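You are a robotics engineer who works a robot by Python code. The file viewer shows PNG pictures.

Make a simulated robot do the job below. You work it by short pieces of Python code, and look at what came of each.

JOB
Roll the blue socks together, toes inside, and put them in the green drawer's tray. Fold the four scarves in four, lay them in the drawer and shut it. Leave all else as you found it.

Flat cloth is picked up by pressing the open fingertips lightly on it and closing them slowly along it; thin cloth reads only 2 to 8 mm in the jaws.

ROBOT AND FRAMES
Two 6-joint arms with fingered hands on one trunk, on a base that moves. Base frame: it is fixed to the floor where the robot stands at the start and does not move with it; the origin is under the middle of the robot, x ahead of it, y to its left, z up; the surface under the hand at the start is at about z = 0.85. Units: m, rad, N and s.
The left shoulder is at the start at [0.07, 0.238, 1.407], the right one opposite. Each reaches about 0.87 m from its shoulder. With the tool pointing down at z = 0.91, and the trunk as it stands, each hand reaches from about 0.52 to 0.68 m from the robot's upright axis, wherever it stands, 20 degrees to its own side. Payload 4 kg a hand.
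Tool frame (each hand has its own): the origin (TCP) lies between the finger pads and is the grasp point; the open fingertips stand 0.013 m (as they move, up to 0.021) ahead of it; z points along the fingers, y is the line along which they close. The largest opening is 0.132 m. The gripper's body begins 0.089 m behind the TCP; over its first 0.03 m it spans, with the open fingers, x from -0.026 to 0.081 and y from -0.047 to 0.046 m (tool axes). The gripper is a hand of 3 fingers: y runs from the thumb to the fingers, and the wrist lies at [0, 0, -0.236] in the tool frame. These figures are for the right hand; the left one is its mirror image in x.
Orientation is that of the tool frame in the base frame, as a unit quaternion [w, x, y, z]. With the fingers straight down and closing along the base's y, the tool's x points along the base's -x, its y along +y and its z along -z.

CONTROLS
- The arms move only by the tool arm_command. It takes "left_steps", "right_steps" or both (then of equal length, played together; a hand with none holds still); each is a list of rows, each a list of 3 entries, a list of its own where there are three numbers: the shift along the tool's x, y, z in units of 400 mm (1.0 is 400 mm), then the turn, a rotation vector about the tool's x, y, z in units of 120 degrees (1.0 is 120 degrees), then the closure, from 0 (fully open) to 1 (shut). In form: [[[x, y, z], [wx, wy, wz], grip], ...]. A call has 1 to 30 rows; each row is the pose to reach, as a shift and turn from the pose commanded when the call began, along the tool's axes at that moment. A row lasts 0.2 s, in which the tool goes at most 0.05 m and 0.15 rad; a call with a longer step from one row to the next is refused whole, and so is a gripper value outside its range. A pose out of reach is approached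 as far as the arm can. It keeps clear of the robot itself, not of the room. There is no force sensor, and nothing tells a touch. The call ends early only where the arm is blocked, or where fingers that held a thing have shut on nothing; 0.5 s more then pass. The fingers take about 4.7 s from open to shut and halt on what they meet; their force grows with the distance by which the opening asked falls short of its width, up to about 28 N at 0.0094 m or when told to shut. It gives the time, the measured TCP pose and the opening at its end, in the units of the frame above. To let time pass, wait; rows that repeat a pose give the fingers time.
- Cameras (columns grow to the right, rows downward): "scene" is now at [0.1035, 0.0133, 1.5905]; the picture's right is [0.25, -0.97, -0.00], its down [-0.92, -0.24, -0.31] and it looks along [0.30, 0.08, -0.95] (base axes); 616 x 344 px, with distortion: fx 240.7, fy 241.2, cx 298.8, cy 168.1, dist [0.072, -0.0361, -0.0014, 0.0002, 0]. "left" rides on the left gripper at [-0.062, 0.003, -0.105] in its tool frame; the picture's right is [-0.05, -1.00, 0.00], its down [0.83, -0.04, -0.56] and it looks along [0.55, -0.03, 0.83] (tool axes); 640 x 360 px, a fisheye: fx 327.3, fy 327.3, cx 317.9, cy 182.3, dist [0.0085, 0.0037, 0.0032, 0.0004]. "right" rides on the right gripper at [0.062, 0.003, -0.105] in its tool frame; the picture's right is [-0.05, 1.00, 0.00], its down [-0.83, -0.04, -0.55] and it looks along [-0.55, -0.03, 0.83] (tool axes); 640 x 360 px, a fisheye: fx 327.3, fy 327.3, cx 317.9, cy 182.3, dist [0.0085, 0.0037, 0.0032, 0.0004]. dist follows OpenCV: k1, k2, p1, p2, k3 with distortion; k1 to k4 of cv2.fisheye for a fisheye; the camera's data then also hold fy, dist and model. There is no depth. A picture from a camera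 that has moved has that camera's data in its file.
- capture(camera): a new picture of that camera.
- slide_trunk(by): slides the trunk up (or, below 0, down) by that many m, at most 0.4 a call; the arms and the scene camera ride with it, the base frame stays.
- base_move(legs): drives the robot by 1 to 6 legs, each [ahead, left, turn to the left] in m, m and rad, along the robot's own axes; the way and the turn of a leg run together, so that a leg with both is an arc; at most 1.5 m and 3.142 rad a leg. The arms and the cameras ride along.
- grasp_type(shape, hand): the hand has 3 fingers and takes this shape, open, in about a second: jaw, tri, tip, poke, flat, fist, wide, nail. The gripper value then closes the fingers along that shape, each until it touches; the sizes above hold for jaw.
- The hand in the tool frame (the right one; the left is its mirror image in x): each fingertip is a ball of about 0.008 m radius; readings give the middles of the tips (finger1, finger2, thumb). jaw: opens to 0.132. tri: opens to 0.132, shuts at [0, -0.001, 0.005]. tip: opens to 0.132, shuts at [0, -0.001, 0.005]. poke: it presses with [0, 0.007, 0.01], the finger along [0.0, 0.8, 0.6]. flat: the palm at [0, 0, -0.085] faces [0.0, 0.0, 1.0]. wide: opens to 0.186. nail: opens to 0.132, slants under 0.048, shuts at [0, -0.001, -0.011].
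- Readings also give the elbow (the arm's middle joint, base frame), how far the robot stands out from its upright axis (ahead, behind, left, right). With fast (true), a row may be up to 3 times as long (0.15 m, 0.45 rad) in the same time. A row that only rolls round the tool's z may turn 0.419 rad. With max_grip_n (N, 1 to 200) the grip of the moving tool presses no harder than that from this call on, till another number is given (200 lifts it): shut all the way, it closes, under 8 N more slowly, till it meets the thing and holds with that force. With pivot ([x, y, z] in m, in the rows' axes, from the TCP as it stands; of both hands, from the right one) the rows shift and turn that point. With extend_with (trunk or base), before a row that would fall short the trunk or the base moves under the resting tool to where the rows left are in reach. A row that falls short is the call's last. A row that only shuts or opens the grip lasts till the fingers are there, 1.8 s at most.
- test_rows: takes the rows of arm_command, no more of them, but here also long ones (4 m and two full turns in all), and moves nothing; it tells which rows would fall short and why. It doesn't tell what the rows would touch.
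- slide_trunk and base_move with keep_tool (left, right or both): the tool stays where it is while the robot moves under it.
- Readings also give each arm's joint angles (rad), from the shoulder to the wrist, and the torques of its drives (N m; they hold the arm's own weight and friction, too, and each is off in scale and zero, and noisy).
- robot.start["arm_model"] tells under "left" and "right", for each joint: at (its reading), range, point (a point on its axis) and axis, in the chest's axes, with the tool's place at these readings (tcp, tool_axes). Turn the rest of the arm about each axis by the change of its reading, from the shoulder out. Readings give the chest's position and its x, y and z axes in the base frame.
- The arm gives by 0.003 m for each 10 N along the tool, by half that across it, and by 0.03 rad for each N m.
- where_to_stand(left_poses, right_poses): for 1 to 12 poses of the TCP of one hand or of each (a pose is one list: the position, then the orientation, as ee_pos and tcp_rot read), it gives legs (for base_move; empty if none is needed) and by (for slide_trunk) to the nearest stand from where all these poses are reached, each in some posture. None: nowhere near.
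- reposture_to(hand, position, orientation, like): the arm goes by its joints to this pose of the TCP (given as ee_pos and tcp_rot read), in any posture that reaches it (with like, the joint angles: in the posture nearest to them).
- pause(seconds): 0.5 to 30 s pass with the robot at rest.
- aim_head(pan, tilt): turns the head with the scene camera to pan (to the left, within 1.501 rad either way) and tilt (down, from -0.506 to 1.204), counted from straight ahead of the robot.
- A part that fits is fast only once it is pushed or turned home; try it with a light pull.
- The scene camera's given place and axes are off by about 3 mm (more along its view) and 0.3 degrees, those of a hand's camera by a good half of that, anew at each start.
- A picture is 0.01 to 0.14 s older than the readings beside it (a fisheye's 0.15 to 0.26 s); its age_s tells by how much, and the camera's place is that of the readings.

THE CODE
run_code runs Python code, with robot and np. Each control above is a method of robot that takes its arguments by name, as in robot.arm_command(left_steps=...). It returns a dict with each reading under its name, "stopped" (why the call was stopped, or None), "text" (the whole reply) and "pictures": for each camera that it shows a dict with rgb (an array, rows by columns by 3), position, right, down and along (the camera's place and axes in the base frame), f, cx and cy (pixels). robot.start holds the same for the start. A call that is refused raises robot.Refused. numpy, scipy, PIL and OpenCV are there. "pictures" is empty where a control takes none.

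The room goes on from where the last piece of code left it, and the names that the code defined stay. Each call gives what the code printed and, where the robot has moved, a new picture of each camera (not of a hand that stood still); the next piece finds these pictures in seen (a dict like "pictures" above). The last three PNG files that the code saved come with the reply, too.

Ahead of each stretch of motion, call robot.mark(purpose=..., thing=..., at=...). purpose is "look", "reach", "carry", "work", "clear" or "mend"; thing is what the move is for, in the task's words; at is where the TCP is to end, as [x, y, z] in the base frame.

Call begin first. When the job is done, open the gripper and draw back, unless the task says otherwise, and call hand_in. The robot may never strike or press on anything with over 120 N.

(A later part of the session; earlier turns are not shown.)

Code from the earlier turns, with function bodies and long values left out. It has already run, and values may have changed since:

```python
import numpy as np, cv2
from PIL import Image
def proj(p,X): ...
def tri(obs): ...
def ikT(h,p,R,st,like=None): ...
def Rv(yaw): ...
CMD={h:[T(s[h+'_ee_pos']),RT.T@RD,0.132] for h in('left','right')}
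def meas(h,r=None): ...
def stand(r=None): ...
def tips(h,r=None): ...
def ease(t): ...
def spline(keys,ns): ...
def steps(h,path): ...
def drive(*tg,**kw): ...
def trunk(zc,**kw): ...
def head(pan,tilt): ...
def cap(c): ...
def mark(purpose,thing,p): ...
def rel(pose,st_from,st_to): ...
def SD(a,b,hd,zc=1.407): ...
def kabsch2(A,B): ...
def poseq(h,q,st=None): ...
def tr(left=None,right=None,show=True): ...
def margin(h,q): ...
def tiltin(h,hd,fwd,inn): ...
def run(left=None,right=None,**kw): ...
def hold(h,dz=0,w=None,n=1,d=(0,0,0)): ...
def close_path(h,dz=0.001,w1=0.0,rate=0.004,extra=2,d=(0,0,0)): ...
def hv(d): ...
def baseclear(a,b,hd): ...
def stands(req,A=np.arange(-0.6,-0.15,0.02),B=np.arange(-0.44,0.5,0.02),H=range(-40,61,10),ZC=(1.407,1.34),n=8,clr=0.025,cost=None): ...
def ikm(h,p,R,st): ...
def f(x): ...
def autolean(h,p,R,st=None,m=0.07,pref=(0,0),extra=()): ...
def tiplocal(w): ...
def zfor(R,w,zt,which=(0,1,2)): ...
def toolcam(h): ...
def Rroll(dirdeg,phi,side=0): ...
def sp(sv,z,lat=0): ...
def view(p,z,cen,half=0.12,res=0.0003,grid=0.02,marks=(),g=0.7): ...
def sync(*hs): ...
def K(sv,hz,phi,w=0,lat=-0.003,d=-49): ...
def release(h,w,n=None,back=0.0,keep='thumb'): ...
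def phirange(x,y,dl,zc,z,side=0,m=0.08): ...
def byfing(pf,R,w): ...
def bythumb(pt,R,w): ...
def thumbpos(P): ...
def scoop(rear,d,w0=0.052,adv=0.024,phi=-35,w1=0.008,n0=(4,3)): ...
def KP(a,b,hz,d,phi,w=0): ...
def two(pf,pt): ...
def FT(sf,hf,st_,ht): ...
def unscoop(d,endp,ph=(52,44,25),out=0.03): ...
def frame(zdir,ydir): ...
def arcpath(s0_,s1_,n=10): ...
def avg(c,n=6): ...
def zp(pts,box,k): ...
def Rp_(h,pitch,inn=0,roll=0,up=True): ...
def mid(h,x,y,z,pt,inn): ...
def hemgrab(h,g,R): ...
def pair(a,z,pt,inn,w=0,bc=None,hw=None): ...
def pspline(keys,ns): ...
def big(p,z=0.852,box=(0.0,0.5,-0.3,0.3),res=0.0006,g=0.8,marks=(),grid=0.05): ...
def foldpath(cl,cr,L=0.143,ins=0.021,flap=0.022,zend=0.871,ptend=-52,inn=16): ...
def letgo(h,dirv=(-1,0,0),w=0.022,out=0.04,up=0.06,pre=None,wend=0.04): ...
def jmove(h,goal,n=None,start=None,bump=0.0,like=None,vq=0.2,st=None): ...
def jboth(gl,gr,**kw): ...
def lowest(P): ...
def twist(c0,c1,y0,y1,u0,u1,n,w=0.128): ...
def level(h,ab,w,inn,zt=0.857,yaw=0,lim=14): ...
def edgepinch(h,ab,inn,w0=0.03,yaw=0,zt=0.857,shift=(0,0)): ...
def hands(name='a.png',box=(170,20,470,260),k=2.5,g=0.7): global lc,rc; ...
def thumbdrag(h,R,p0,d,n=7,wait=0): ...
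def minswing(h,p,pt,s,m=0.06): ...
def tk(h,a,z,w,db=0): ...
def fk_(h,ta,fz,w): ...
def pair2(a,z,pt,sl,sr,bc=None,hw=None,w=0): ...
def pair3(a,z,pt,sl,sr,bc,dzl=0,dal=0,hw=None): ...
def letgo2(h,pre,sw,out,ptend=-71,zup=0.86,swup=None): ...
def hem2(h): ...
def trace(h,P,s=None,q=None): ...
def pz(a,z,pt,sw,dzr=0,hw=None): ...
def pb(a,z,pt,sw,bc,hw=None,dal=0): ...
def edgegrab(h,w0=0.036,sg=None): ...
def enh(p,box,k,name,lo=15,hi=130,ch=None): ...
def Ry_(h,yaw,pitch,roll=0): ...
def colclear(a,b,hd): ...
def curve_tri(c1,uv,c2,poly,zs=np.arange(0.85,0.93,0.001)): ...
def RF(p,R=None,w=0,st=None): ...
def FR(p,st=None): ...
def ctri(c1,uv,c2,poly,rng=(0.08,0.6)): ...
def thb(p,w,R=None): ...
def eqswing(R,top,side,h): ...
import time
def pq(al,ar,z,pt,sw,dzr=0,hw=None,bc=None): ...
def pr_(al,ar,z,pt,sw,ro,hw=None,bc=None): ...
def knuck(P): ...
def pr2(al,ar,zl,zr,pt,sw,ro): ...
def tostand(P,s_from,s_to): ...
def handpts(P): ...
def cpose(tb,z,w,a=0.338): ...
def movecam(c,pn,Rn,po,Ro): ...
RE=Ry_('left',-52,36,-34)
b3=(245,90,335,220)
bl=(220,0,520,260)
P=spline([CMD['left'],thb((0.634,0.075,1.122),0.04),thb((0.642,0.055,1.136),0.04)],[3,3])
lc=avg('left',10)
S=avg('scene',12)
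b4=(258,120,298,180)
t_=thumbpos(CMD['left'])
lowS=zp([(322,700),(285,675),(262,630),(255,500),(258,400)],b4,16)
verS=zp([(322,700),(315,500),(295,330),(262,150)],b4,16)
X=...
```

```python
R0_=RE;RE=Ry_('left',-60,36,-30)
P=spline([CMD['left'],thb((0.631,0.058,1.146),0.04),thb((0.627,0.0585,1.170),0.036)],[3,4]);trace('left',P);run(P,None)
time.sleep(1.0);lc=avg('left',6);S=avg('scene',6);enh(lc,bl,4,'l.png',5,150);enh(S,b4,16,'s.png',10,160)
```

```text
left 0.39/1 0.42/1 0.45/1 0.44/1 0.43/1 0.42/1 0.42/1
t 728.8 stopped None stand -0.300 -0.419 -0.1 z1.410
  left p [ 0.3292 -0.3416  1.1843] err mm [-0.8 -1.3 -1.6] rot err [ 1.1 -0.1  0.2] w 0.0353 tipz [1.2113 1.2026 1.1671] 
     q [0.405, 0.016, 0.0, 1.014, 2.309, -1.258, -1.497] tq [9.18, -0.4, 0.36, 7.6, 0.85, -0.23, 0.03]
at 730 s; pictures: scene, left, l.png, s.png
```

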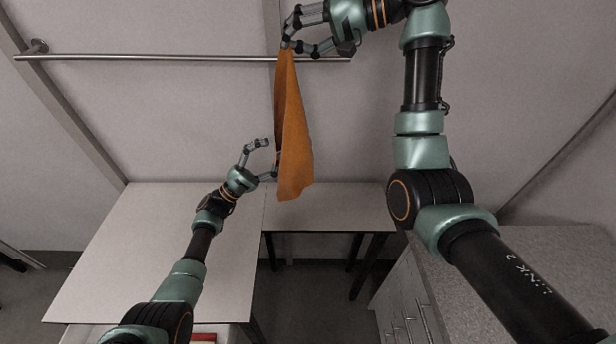

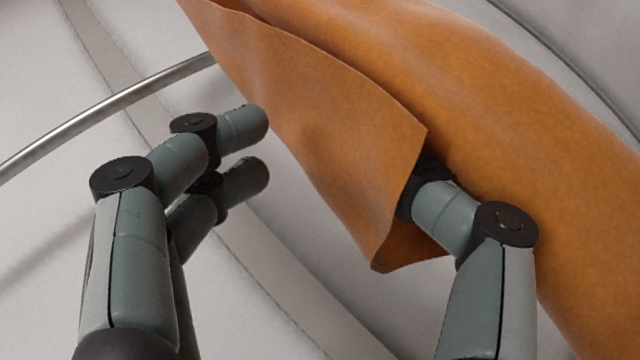

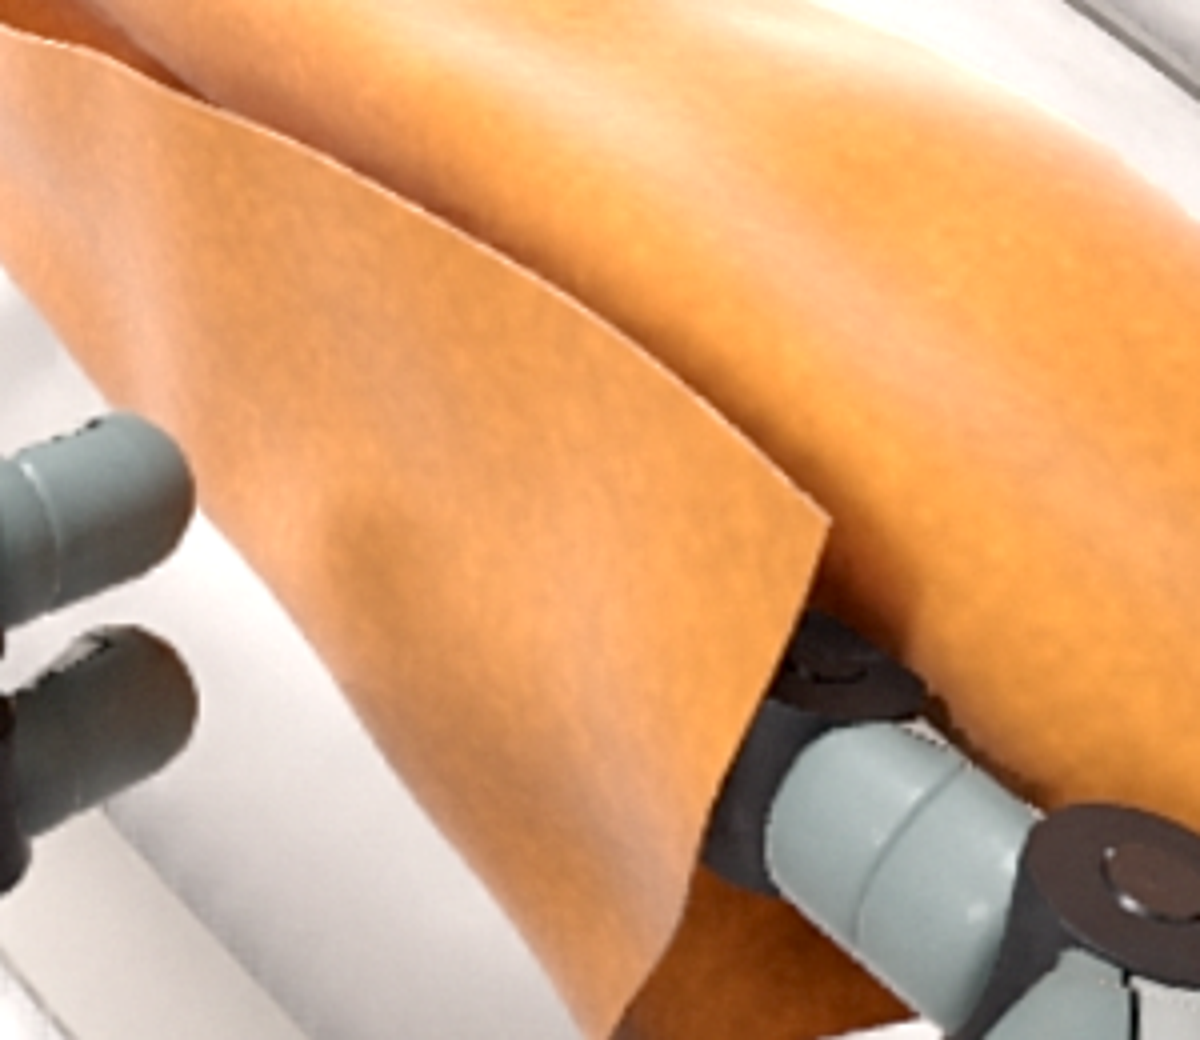

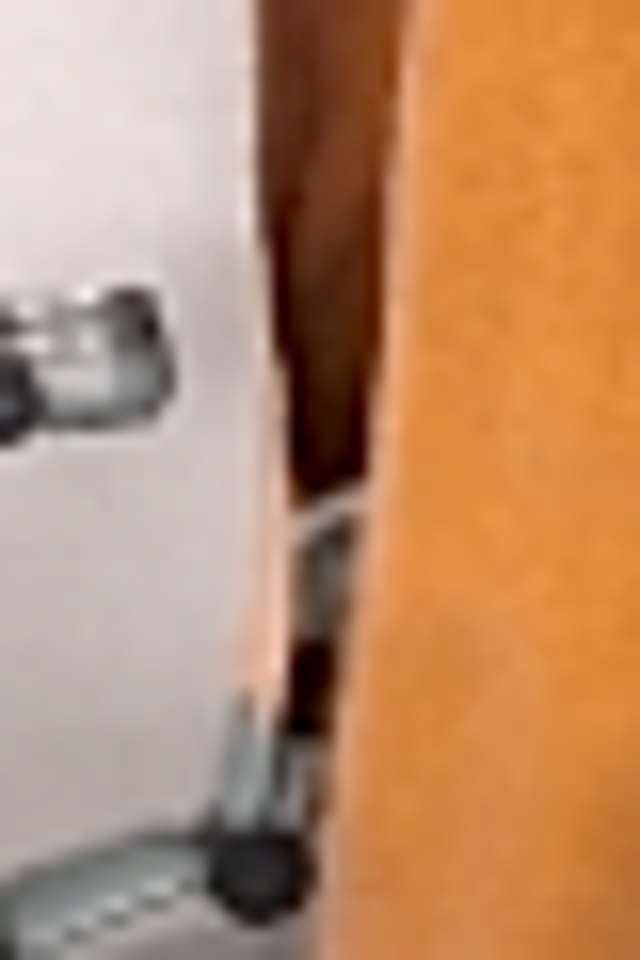

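```python
X,e=tri([(lc,zp([(830,520)],bl,4)[0]),(S,zp([(268,735)],b4,16)[0])]);print(FR(X),e)
t0=np.array([0.627,0.0585,1.170]);ws=np.linspace(0.036,0,9)[1:]
P=[thb(t0+(RE[:,1]*0.003+np.array([-0.003,0.001,-0.002]))*(1-w/0.036),w) for w in ws];P+=[P[-1]]*2
run(P,None)
lc=avg('left',6);S=avg('scene',6);enh(lc,(170,20,470,280),4,'l.png',5,150);enh(S,b3,8,'s.png',10,160)
print(np.linalg.norm(meas('left')[0]-meas('right')[0]))
```

```text
[0.5924 0.0668 1.1613] [array([ 1.6, -0.2]), array([-0.1, -0.1])]
t 732.2 stopped None stand -0.300 -0.419 -0.1 z1.410
  left p [ 0.3239 -0.3503  1.1716] err mm [-0.5 -0.9 -1.8] rot err [ 1.  -0.1  0.3] w 0.0 tipz [1.1846 1.1734 1.1679] 
     q [0.398, -0.002, 0.0, 0.984, 2.306, -1.278, -1.536] tq [9.32, -0.19, 0.47, 7.59, 0.75, -0.25, 0.01]
0.2828077085229468
at 734 s; pictures: scene, left, l.png, s.png
```

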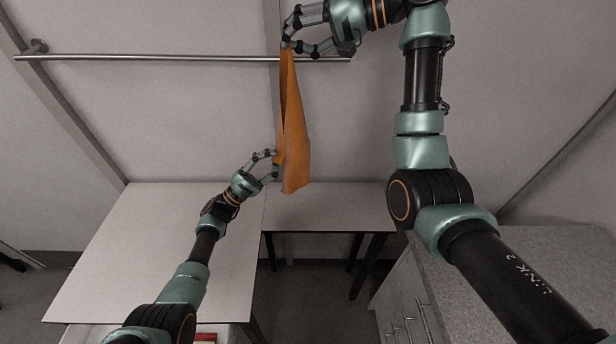

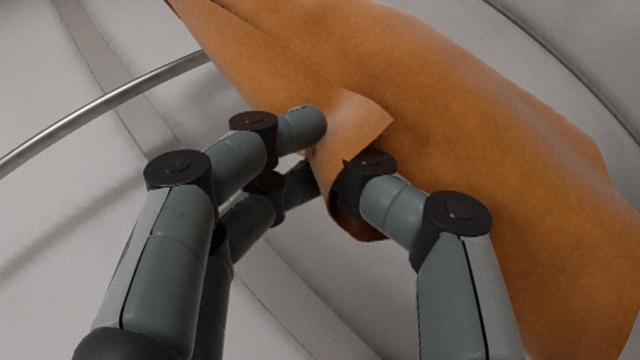

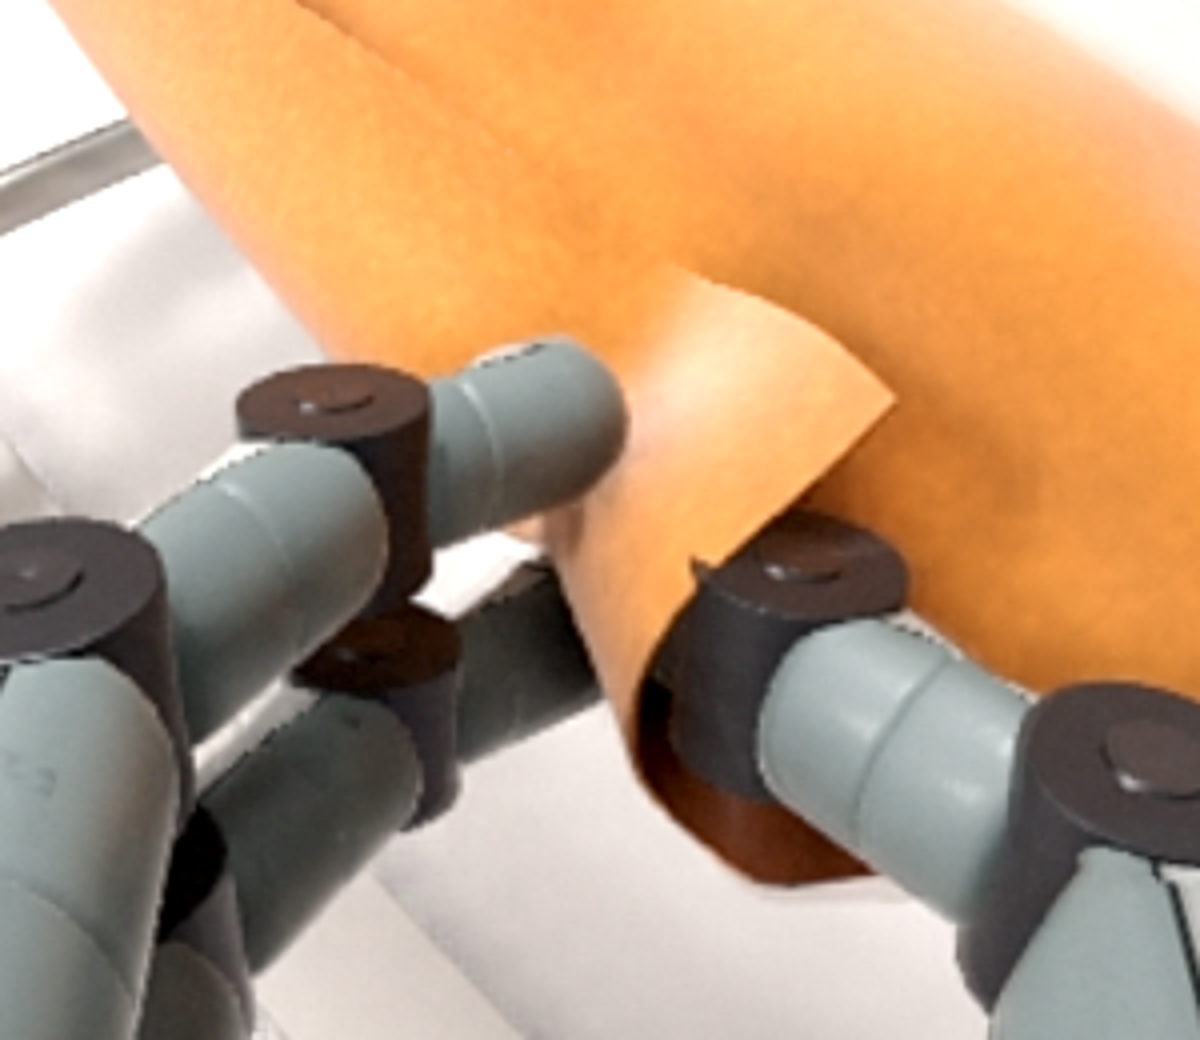

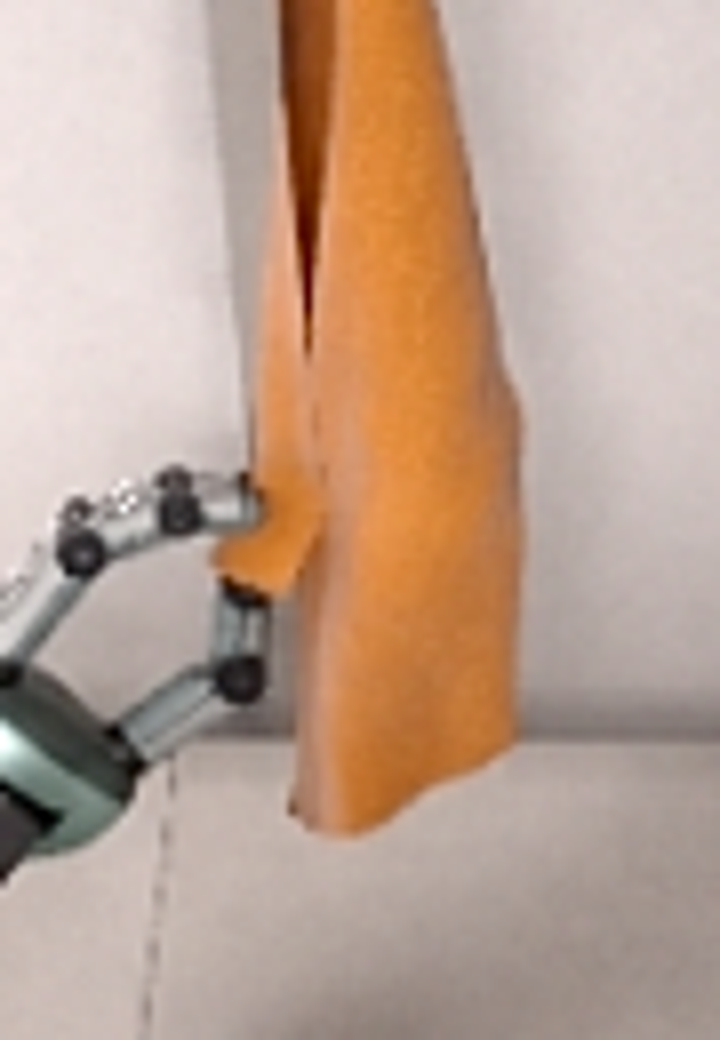

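```python
st=stand();pl=FR(CMD['left'][0]);pr=FR(CMD['right'][0]);print(pl,pr,np.linalg.norm(pl-pr))
GL=RF((0.55,0.135,1.25),Rp_('left',-25,58),0);GR=RF((0.55,-0.135,1.25),Rp_('right',-25,35),0)
n=22
JL=jmove('left',GL,n=n,like=ikT('left',GL[0],GL[1],st)[0]);JR=jmove('right',GR,n=n,like=ikT('right',GR[0],GR[1],st)[0])
print(ikT('left',GL[0],GL[1],st),ikT('right',GR[0],GR[1],st))
PL=[];PR=[]
v0=pl-pr;a0=np.arctan2(v0[2],v0[1]);c0=(pl+pr)/2;c1=np.array([0.55,0,1.25])
for i in range(1,n+1):
    t=i/n;u=0.5*(t+ease(t));ang=a0*(1-u);L_=np.interp(u,[0,0.12,1],[np.linalg.norm(v0),0.265,0.27]);c=c0+(c1-c0)*u
    v=np.array([v0[0]*(1-u),L_*np.cos(ang),L_*np.sin(ang)])
    PL.append((RF(c+v/2),JL[i-1][1],0));PR.append((RF(c-v/2),JR[i-1][1],0))
trace('left',PL);trace('right',PR);print(steps('left',PL),steps('right',PR))
mark('work','spread the orange scarf',GR[0]);run(PL,PR);head(0,0.95)
time.sleep(1.0)
S=avg('scene',4);enh(S,(150,0,470,240),3.5,'s.png',10,170);hands('a.png')
```

```text
[0.6243 0.0699 1.1734] [0.6391 0.0254 1.45  ] 0.28058709219851
(array([ 0.2443,  0.4686,  0.    ,  2.0004,  1.4673, -1.1494, -0.3347]), np.float64(0.5128236154850021), 3) (array([ 0.1728,  0.2477,  0.    ,  2.2948,  0.7787, -1.2724, -0.0078]), np.float64(0.2184987708299162), 3)
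left 0.40/1 0.43/1 0.47/1 0.51/1 0.56/1 0.61/1 0.66/1 0.71/1 0.74/5 0.75/5 0.77/5 0.78/5 0.80/5 0.81/5 0.82/3 0.76/3 0.71/3 0.66/3 0.61/3 0.57/3 0.54/3 0.51/3
right 0.30/5 0.30/5 0.30/5 0.31/5 0.31/5 0.32/5 0.33/5 0.34/5 0.35/5 0.37/5 0.39/5 0.42/5 0.42/3 0.38/3 0.34/3 0.31/3 0.28/3 0.26/3 0.25/3 0.23/3 0.22/3 0.22/3
(np.float64(0.0076), np.float64(0.055)) (np.float64(0.0159), np.float64(0.069))
t 738.5 stopped None stand -0.302 -0.419 -0.1 z1.410
  left p [ 0.2488 -0.2865  1.2495] err mm [-1.4 -2.3 -0.5] rot err [ 1.  -0.2  0.4] w 0.0 tipz [1.2561 1.2464 1.2438] 
     q [0.244, 0.463, 0.0, 2.023, 1.436, -1.155, -0.318] tq [7.56, 5.07, 0.49, 5.44, 0.76, 0.78, -0.05]
  right p [ 0.2524 -0.5555  1.2505] err mm [ 2.5 -1.3  0.5] rot err [ 0.3  1.  -0.7] w 0.0018 tipz [1.258  1.251  1.2455] 
     q [0.187, 0.244, 0.0, 2.293, 0.768, -1.288, 0.016] tq [9.33, 1.44, 0.24, 4.75, 0.26, 0.77, -0.01]
at 740 s; pictures: scene, right, left, s.png, a.png
```

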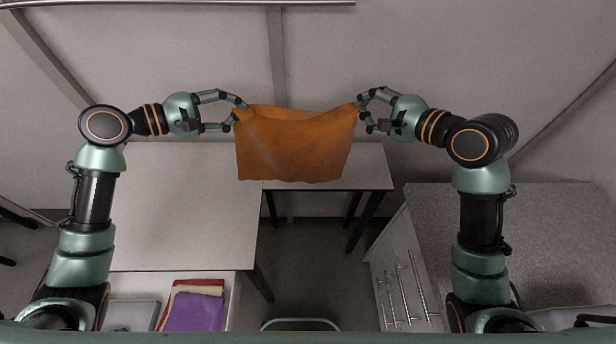

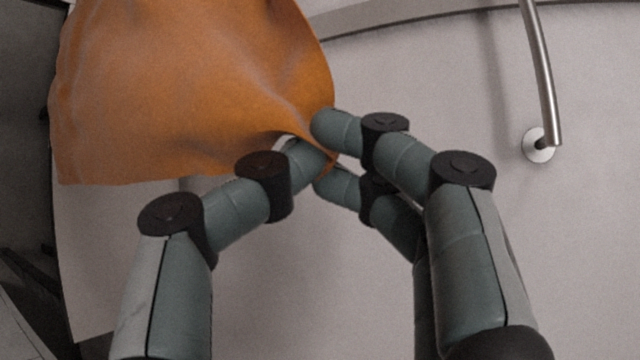

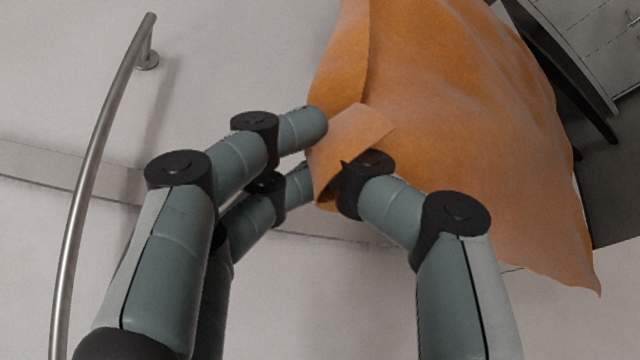

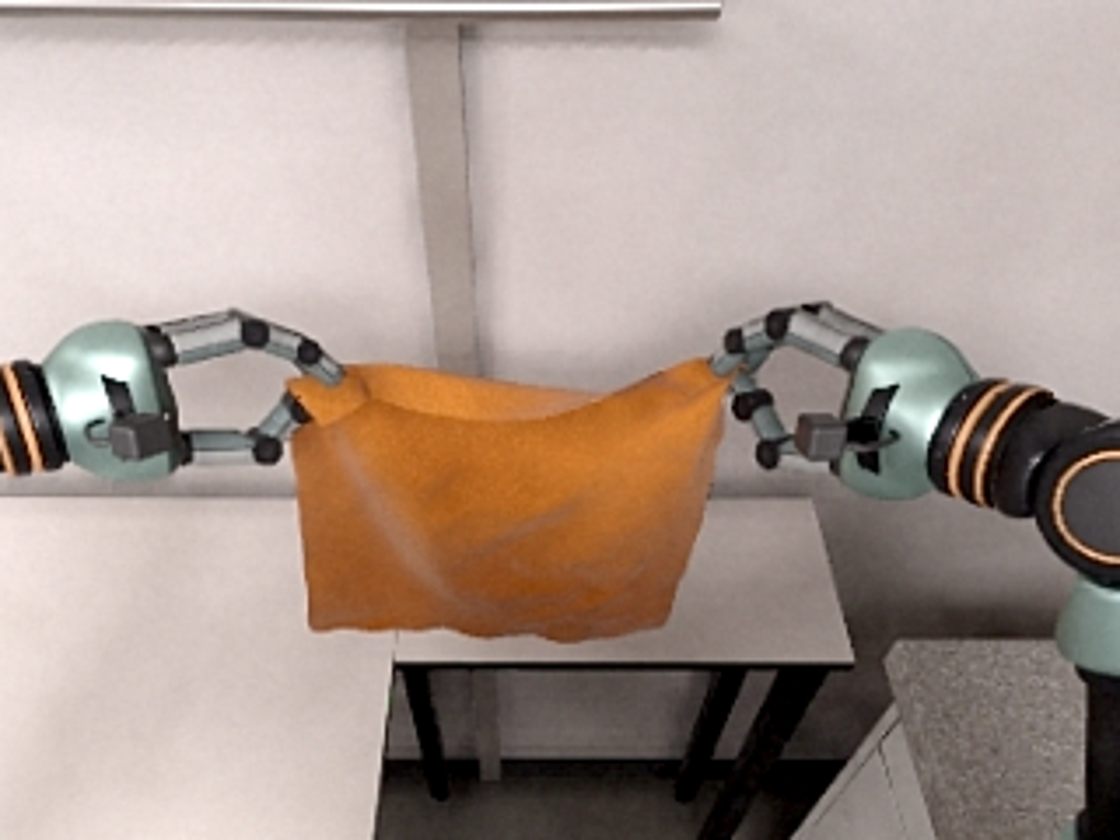

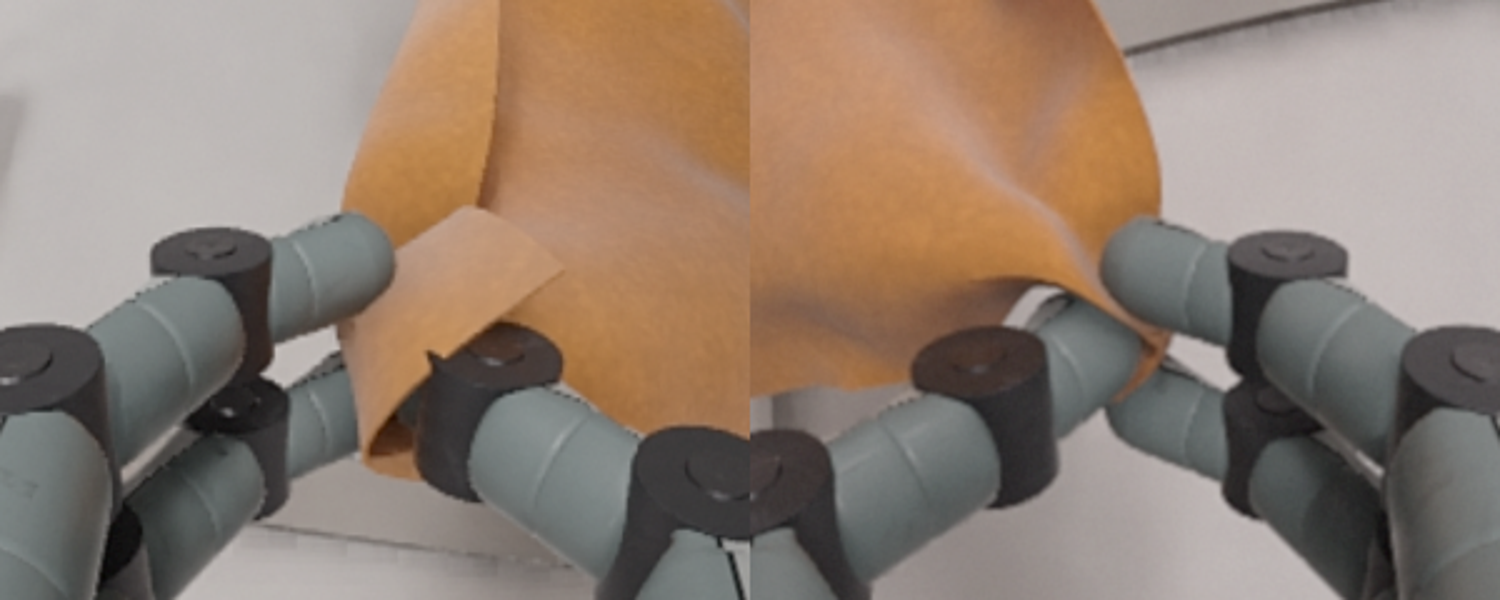

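```python
S=avg('scene',8);lc=avg('left',6);rc=avg('right',6);bs=(150,0,470,240)
for c,uvS,uvH in ((lc,(312,631),(600,297)),(rc,(665,627),(58,184))):
    X,e=tri([(S,zp([uvS],bs,3.5)[0]),(c,uvH)]);print(np.round(FR(X),4),e)
enh(S,(220,80,390,195),7,'s.png',10,170);enh(rc,(20,0,400,230),3.4,'r.png',20,200)
```

```text
[0.5468 0.1945 0.9558] [array([-0.3,  0.2]), array([-0.7, -0.7])]
[ 0.5549 -0.1308  0.9538] [array([-0.6, -0.4]), array([-1.2,  1.8])]
at 740 s; pictures: s.png, r.png
```

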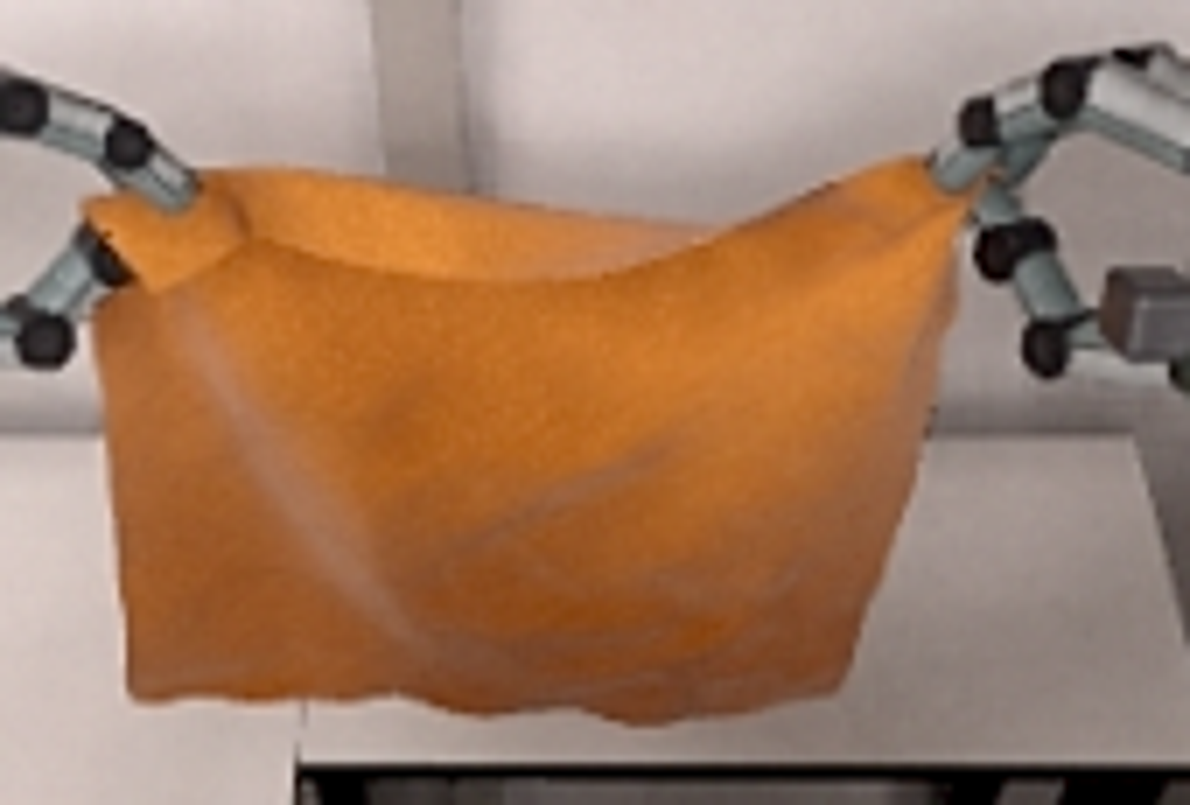

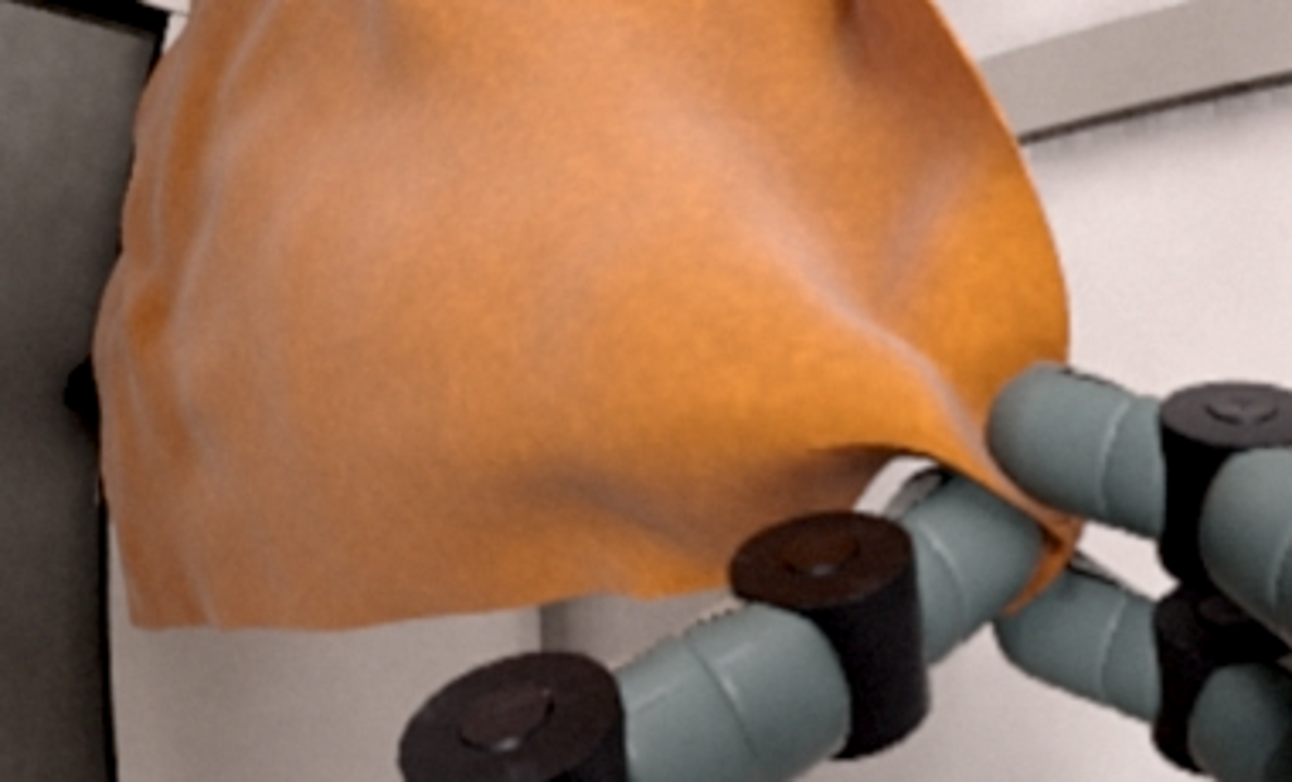

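```python
mark('carry','orange scarf to the table',(-0.04,-0.24,1.118))
drive((-0.352,-0.09,0))
BC=-0.094;HW=0.146
def po(al,ar,zl,zr,pt,sl,sr,rol=0,ror=0,hw=None,ptr=None):
    hw=HW if hw is None else hw
    return (np.array([al,BC+hw,zl]),Rp_('left',pt,sl,rol),0),(np.array([ar,BC-hw,zr]),Rp_('right',pt if ptr is None else ptr,sr,ror),0)
ks=[po(0.07,0.07,1.195,1.198,-24,66,58,8,0),po(-0.028,-0.028,1.153,1.157,-20,72,70,8,0),po(-0.04,-0.04,1.120,1.125,-20,72,68,8,0)]
PL,PR=pspline(ks,[7,7,4]);trace('left',PL);trace('right',PR);print(steps('left',PL),steps('right',PR),tr(PL,PR))
```

```text
t 742.8 stopped None stand -0.352 -0.089 -0.1 z1.410
  left p [0.1992 0.0426 1.2498] err mm [-1.4 -2.3 -0.5] rot err [ 0.9 -0.1  0.4] w 0.0 tipz [1.2564 1.2467 1.2441] 
     q [0.244, 0.461, 0.0, 2.021, 1.435, -1.157, -0.316] tq [7.54, 4.86, 0.58, 5.63, 0.58, 0.71, -0.01]
  right p [ 0.2022 -0.2257  1.2505] err mm [ 2.6 -1.1  0.6] rot err [ 0.3  1.  -0.7] w 0.0018 tipz [1.258  1.251  1.2455] 
     q [0.187, 0.243, 0.0, 2.295, 0.766, -1.29, 0.016] tq [9.0, 1.72, 0.26, 4.75, 0.28, 0.88, -0.03]
left 0.47/3 0.43/3 0.40/3 0.37/3 0.34/3 0.32/3 0.30/3 0.28/3 0.26/3 0.24/3 0.23/3 0.21/4 0.17/4 0.23/4 0.26/3 0.27/3 0.29/3 0.31/3
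right 0.20/3 0.18/3 0.17/3 0.16/3 0.17/3 0.18/3 0.19/3 0.18/3 0.06/4 -9.00/-1 -9.00/-1 -9.00/-1 -9.00/-1 0.21/0 0.14/0 0.06/0 -0.00/0 -0.07/0
TEST {'right hand would fall short': 'row 10, 11, 12, 13, 14, 15, 16 (row 10: joint 4 at its end (1 is at the shoulder); short by 0.016 m and 0.035 rad; another posture of the arm reaches the last pose; with extend_with the robot looks for a place from which the rows are in reach)'} idx [ 0  1  2  3  4  5  6  7  8  9 10 11 12 13 14 15 16 17]
(np.float64(0.0225), np.float64(0.03)) (np.float64(0.0223), np.float64(0.058)) False
at 743 s; pictures: scene, right, left
```

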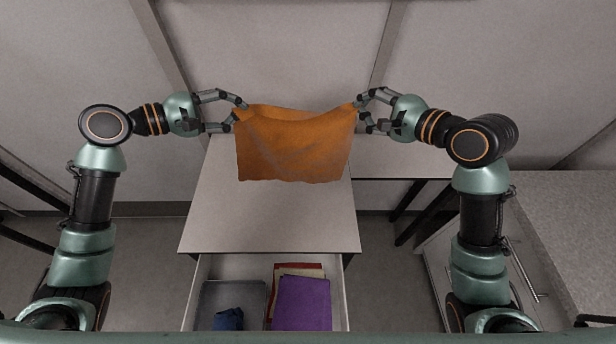

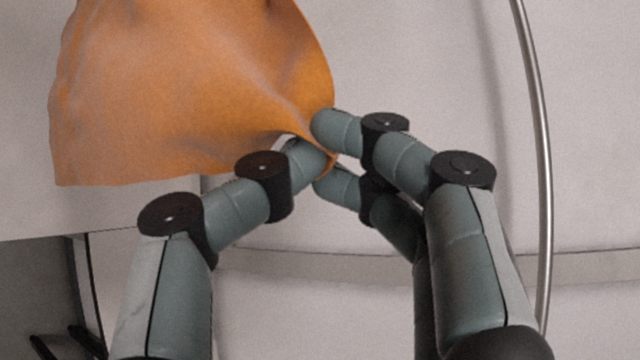

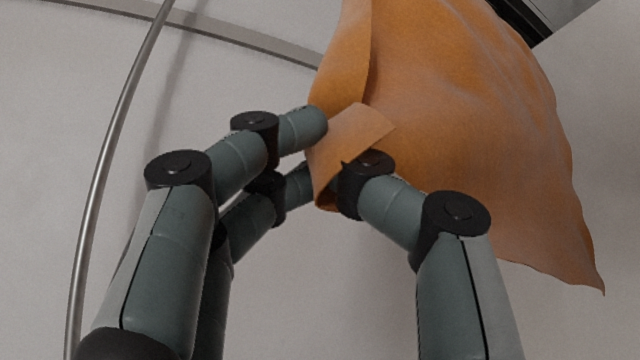

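```python
BC=-0.091
ks=[po(0.07,0.07,1.172,1.174,-25,65,62,8,0),po(-0.025,-0.025,1.130,1.132,-23,72,72,8,0),po(-0.036,-0.036,1.114,1.118,-22,72,72,8,0)]
PL,PR=pspline(ks,[7,7,3]);trace('left',PL);trace('right',PR);print(steps('left',PL),steps('right',PR))
run(PL,PR);time.sleep(1.0)
S=avg('scene',6);enh(S,(190,170,410,320),5,'s.png',10,170);hands('a.png',box=(0,0,640,360),k=1.3)
```

```text
left 0.48/3 0.44/3 0.41/3 0.39/3 0.37/3 0.35/3 0.33/3 0.32/3 0.31/3 0.30/3 0.29/3 0.29/3 0.30/3 0.31/3 0.32/3 0.32/3 0.34/3
right 0.21/3 0.20/3 0.20/3 0.22/3 0.24/3 0.26/3 0.29/3 0.29/3 0.28/3 0.28/3 0.28/3 0.28/3 0.29/3 0.31/3 0.31/3 0.32/3 0.33/3
(np.float64(0.025), np.float64(0.026)) (np.float64(0.0246), np.float64(0.067))
t 748.3 stopped None stand -0.354 -0.090 -0.1 z1.410
  left p [-0.0368  0.0534  1.1128] err mm [-0.8 -1.6 -1.2] rot err [ 0.9 -0.1  0.2] w 0.0 tipz [1.1182 1.1119 1.1073] 
     q [-0.686, 0.935, 0.0, 2.192, 2.346, -0.763, -1.578] tq [0.57, 6.73, 0.5, 5.37, 0.78, -0.15, -0.01]
  right p [-0.0353 -0.2344  1.1219] err mm [0.7 2.6 3.9] rot err [ 0.4  0.8 -0.5] w 0.0 tipz [1.1318 1.1214 1.1174] 
     q [-0.689, 0.972, 0.0, 2.203, 2.407, -0.744, -1.449] tq [1.38, 6.01, 0.32, 4.9, 0.57, -0.16, 0.05]
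at 749 s; pictures: scene, right, left, s.png, a.png
```

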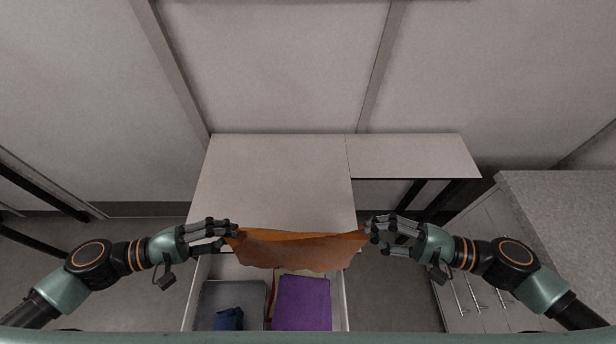

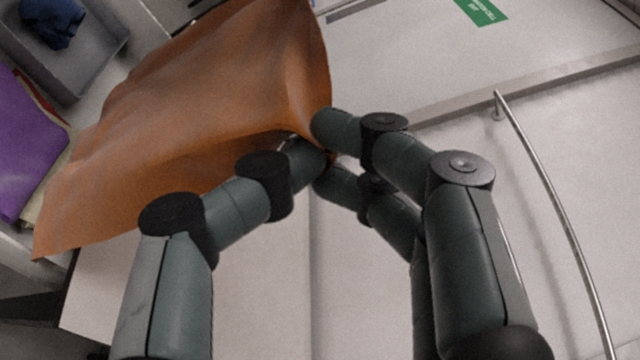

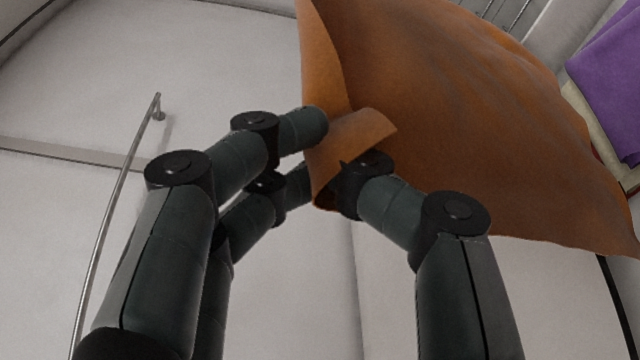

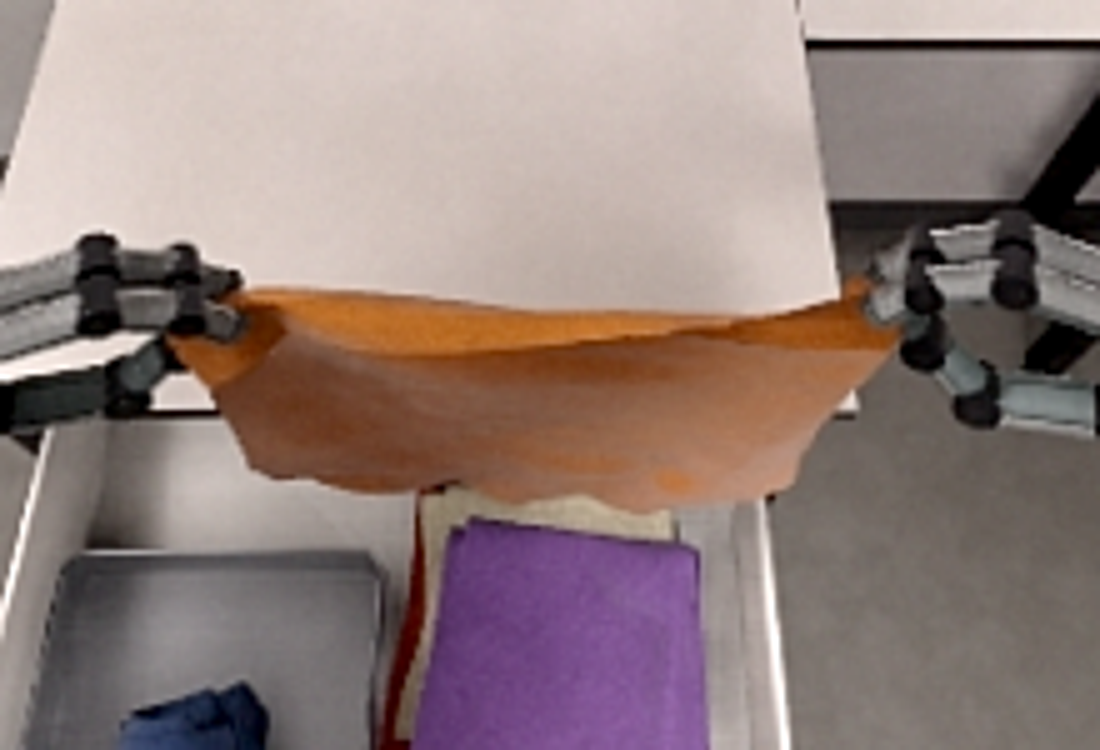

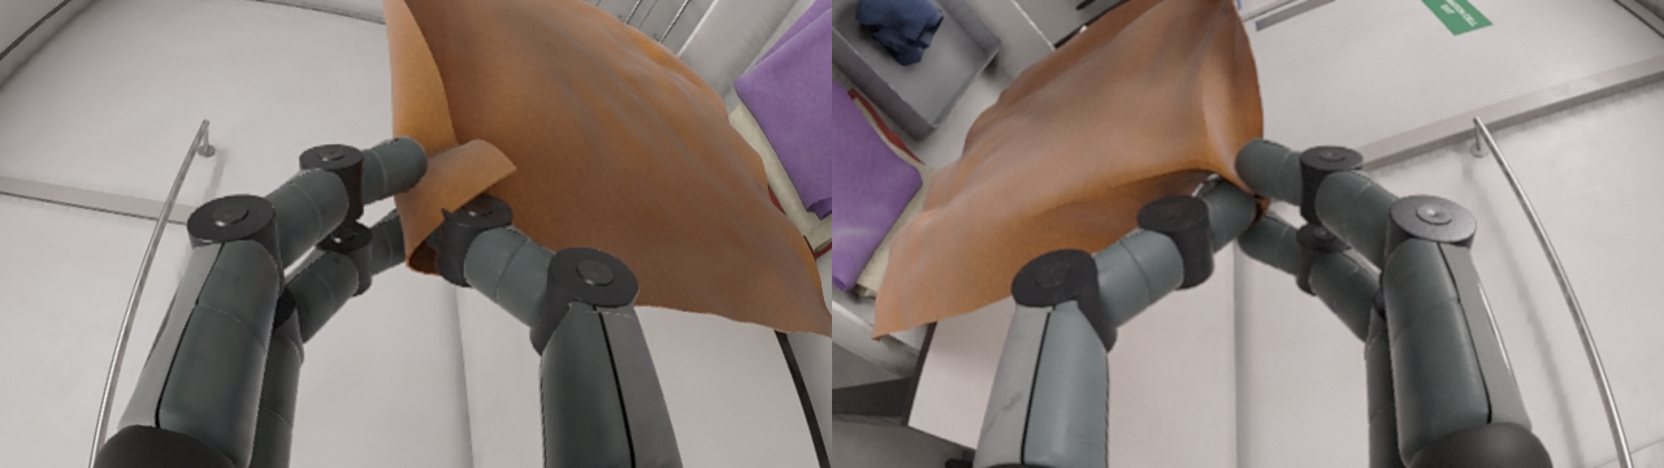

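```python
mark('work','first fold of the orange scarf',(0.335,-0.236,0.972))
HW=0.145
ks=[po(0.055,0.055,1.108,1.113,-26,66,62,12,0),po(0.20,0.20,1.055,1.061,-34,54,42,18,0),po(0.335,0.335,0.968,0.974,-42,45,30,24,0)]
PL,PR=pspline(ks,[6,7,7]);trace('left',PL);trace('right',PR);run(PL,PR)
S=avg('scene',4);Image.fromarray(big(S,box=(0.0,0.48,-0.32,0.14),res=0.0005)).save('s.png');hands('a.png',box=(0,0,640,360),k=1.3)
```

```text
left 0.35/3 0.37/3 0.38/3 0.41/3 0.43/3 0.47/3 0.49/3 0.53/3 0.58/3 0.64/3 0.71/3 0.77/3 0.84/3 0.89/5 0.84/1 0.78/1 0.73/1 0.71/1 0.71/1 0.60/3
right 0.33/3 0.34/3 0.35/3 0.36/3 0.38/3 0.40/3 0.41/3 0.43/3 0.46/3 0.50/3 0.54/3 0.59/3 0.64/3 0.71/3 0.70/1 0.64/1 0.58/1 0.53/1 0.49/1 0.49/1
t 753.5 stopped None stand -0.350 -0.090 -0.1 z1.410
  left p [0.3355 0.0567 0.967 ] err mm [ 0.5  2.7 -1. ] rot err [ 1.  -0.   0.3] w 0.0 tipz [0.9691 0.9647 0.9606] 
     q [0.501, 0.141, 0.0, 0.96, 1.168, -1.023, -1.241] tq [10.38, 4.27, 0.52, 7.53, 0.41, 0.71, -0.01]
  right p [ 0.3344 -0.2363  0.9723] err mm [-0.6 -0.3 -1.7] rot err [ 0.5  0.7 -0.8] w 0.0 tipz [0.9781 0.9688 0.9703] 
     q [0.372, 0.058, 0.0, 1.26, 0.74, -0.93, -0.454] tq [12.53, 1.45, 0.2, 7.3, 0.07, 0.74, 0.05]
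at 754 s; pictures: scene, right, left, s.png, a.png
```

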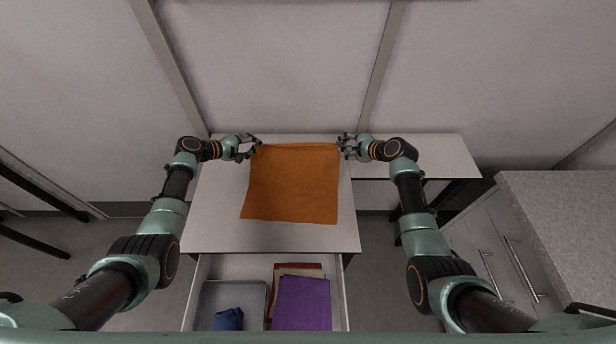

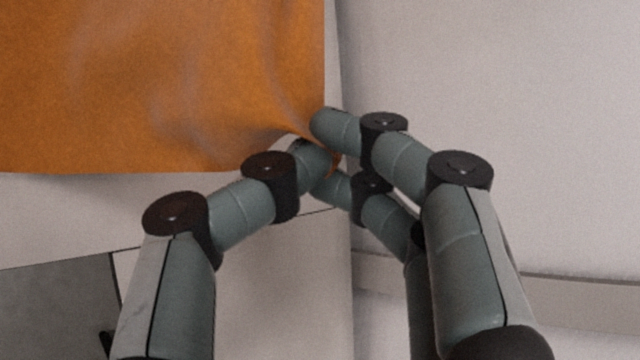

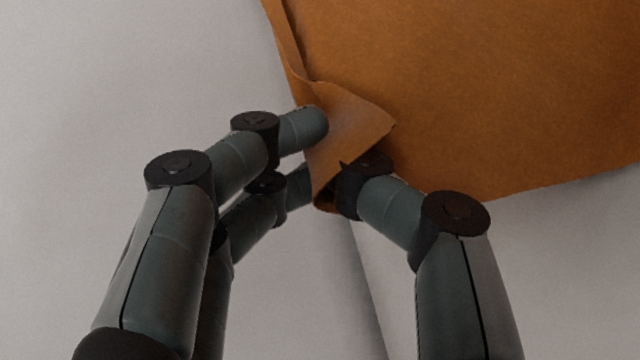

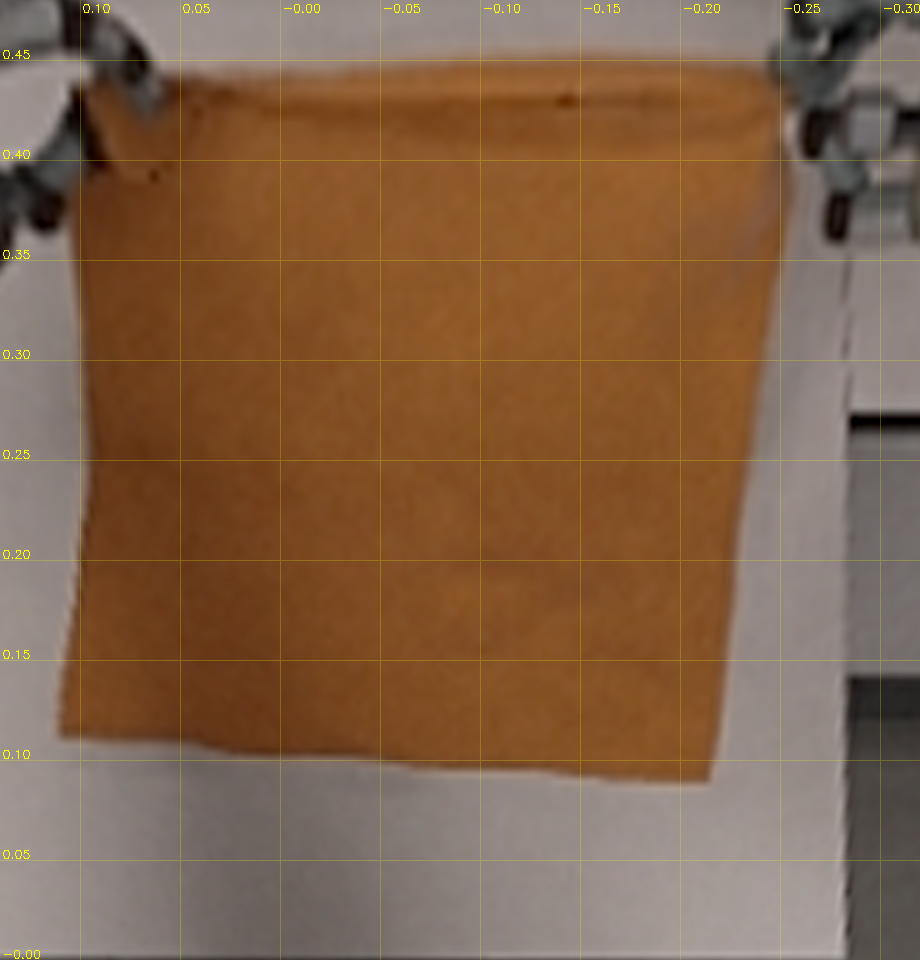

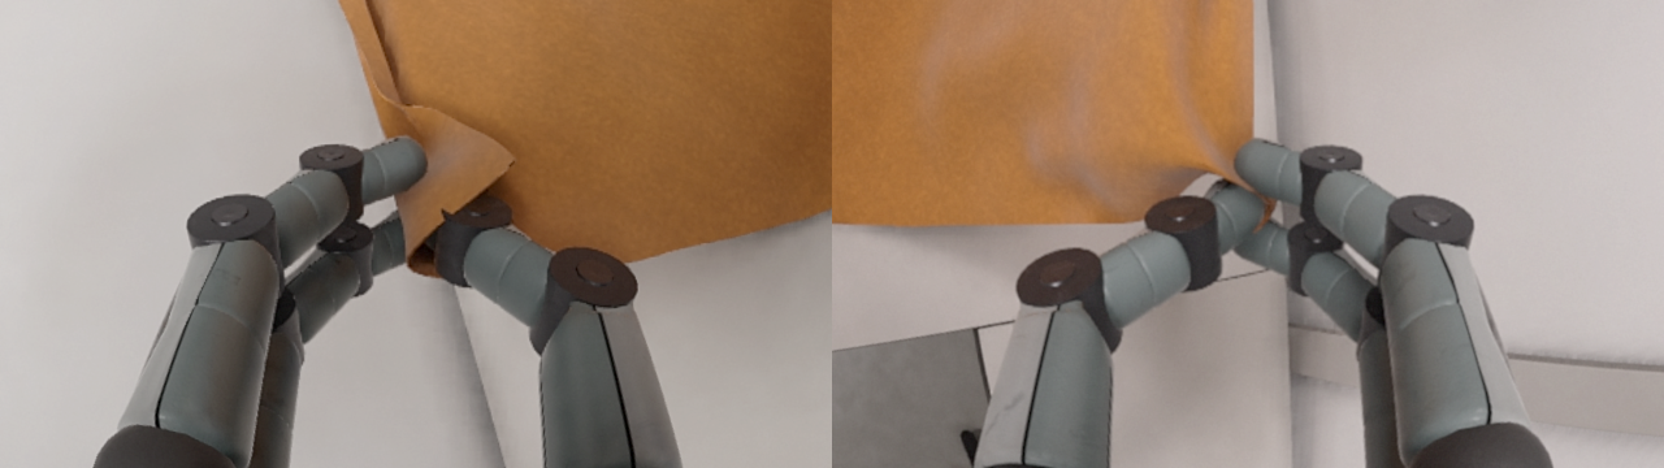

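```python
def pk(L,R): return (np.array(L[:3]),Rp_('left',*L[3:]),0),(np.array(R[:3]),Rp_('right',*R[3:]),0)
ks=[pk((0.302,0.064,0.962,-43,46,24),(0.278,-0.227,0.978,-38,26,0)),
    pk((0.243,0.072,0.935,-46,46,26),(0.210,-0.220,0.949,-35,24,0)),
    pk((0.203,0.078,0.899,-51,45,28),(0.164,-0.214,0.908,-36,23,0)),
    pk((0.174,0.082,0.879,-56,44,32),(0.131,-0.210,0.880,-39,23,0))]
PL,PR=pspline(ks,[3,4,4,3]);trace('left',PL);trace('right',PR);print(lowest(PL),lowest(PR),knuck(PR).min());run(PL,PR)
S=avg('scene',4);Image.fromarray(big(S,box=(0.03,0.36,-0.30,0.16),res=0.0004)).save('s.png');hands('a.png',box=(0,0,640,360),k=1.3)
```

```text
left 0.68/3 0.72/3 0.73/1 0.72/1 0.73/1 0.75/1 0.76/1 0.77/1 0.78/1 0.78/1 0.78/1 0.79/1 0.80/1 0.80/1
right 0.42/1 0.39/1 0.35/1 0.33/1 0.31/1 0.28/1 0.26/1 0.24/1 0.22/1 0.21/1 0.19/1 0.19/1 0.18/1 0.17/1
0.862 0.863 0.864
t 756.9 stopped None stand -0.353 -0.089 -0.1 z1.410
  left p [0.1742 0.0847 0.8786] err mm [ 0.2  2.7 -0.4] rot err [ 0.6 -0.1  0.4] w 0.0 tipz [0.8805 0.8751 0.873 ] 
     q [0.07, 0.236, 0.0, 1.333, 1.159, -1.089, -1.169] tq [6.7, 6.16, 0.47, 6.65, -0.01, 0.74, -0.03]
  right p [ 0.1289 -0.2062  0.8816] err mm [-2.1  3.8  1.6] rot err [ 0.3  0.6 -0.8] w 0.0 tipz [0.8865 0.8793 0.8796] 
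     q [-0.305, -0.101, 0.0, 1.726, 0.6, -0.661, -0.581] tq [3.61, 0.21, 0.21, 6.71, -0.05, 0.8, 0.02]
at 757 s; pictures: scene, right, left, s.png, a.png
```

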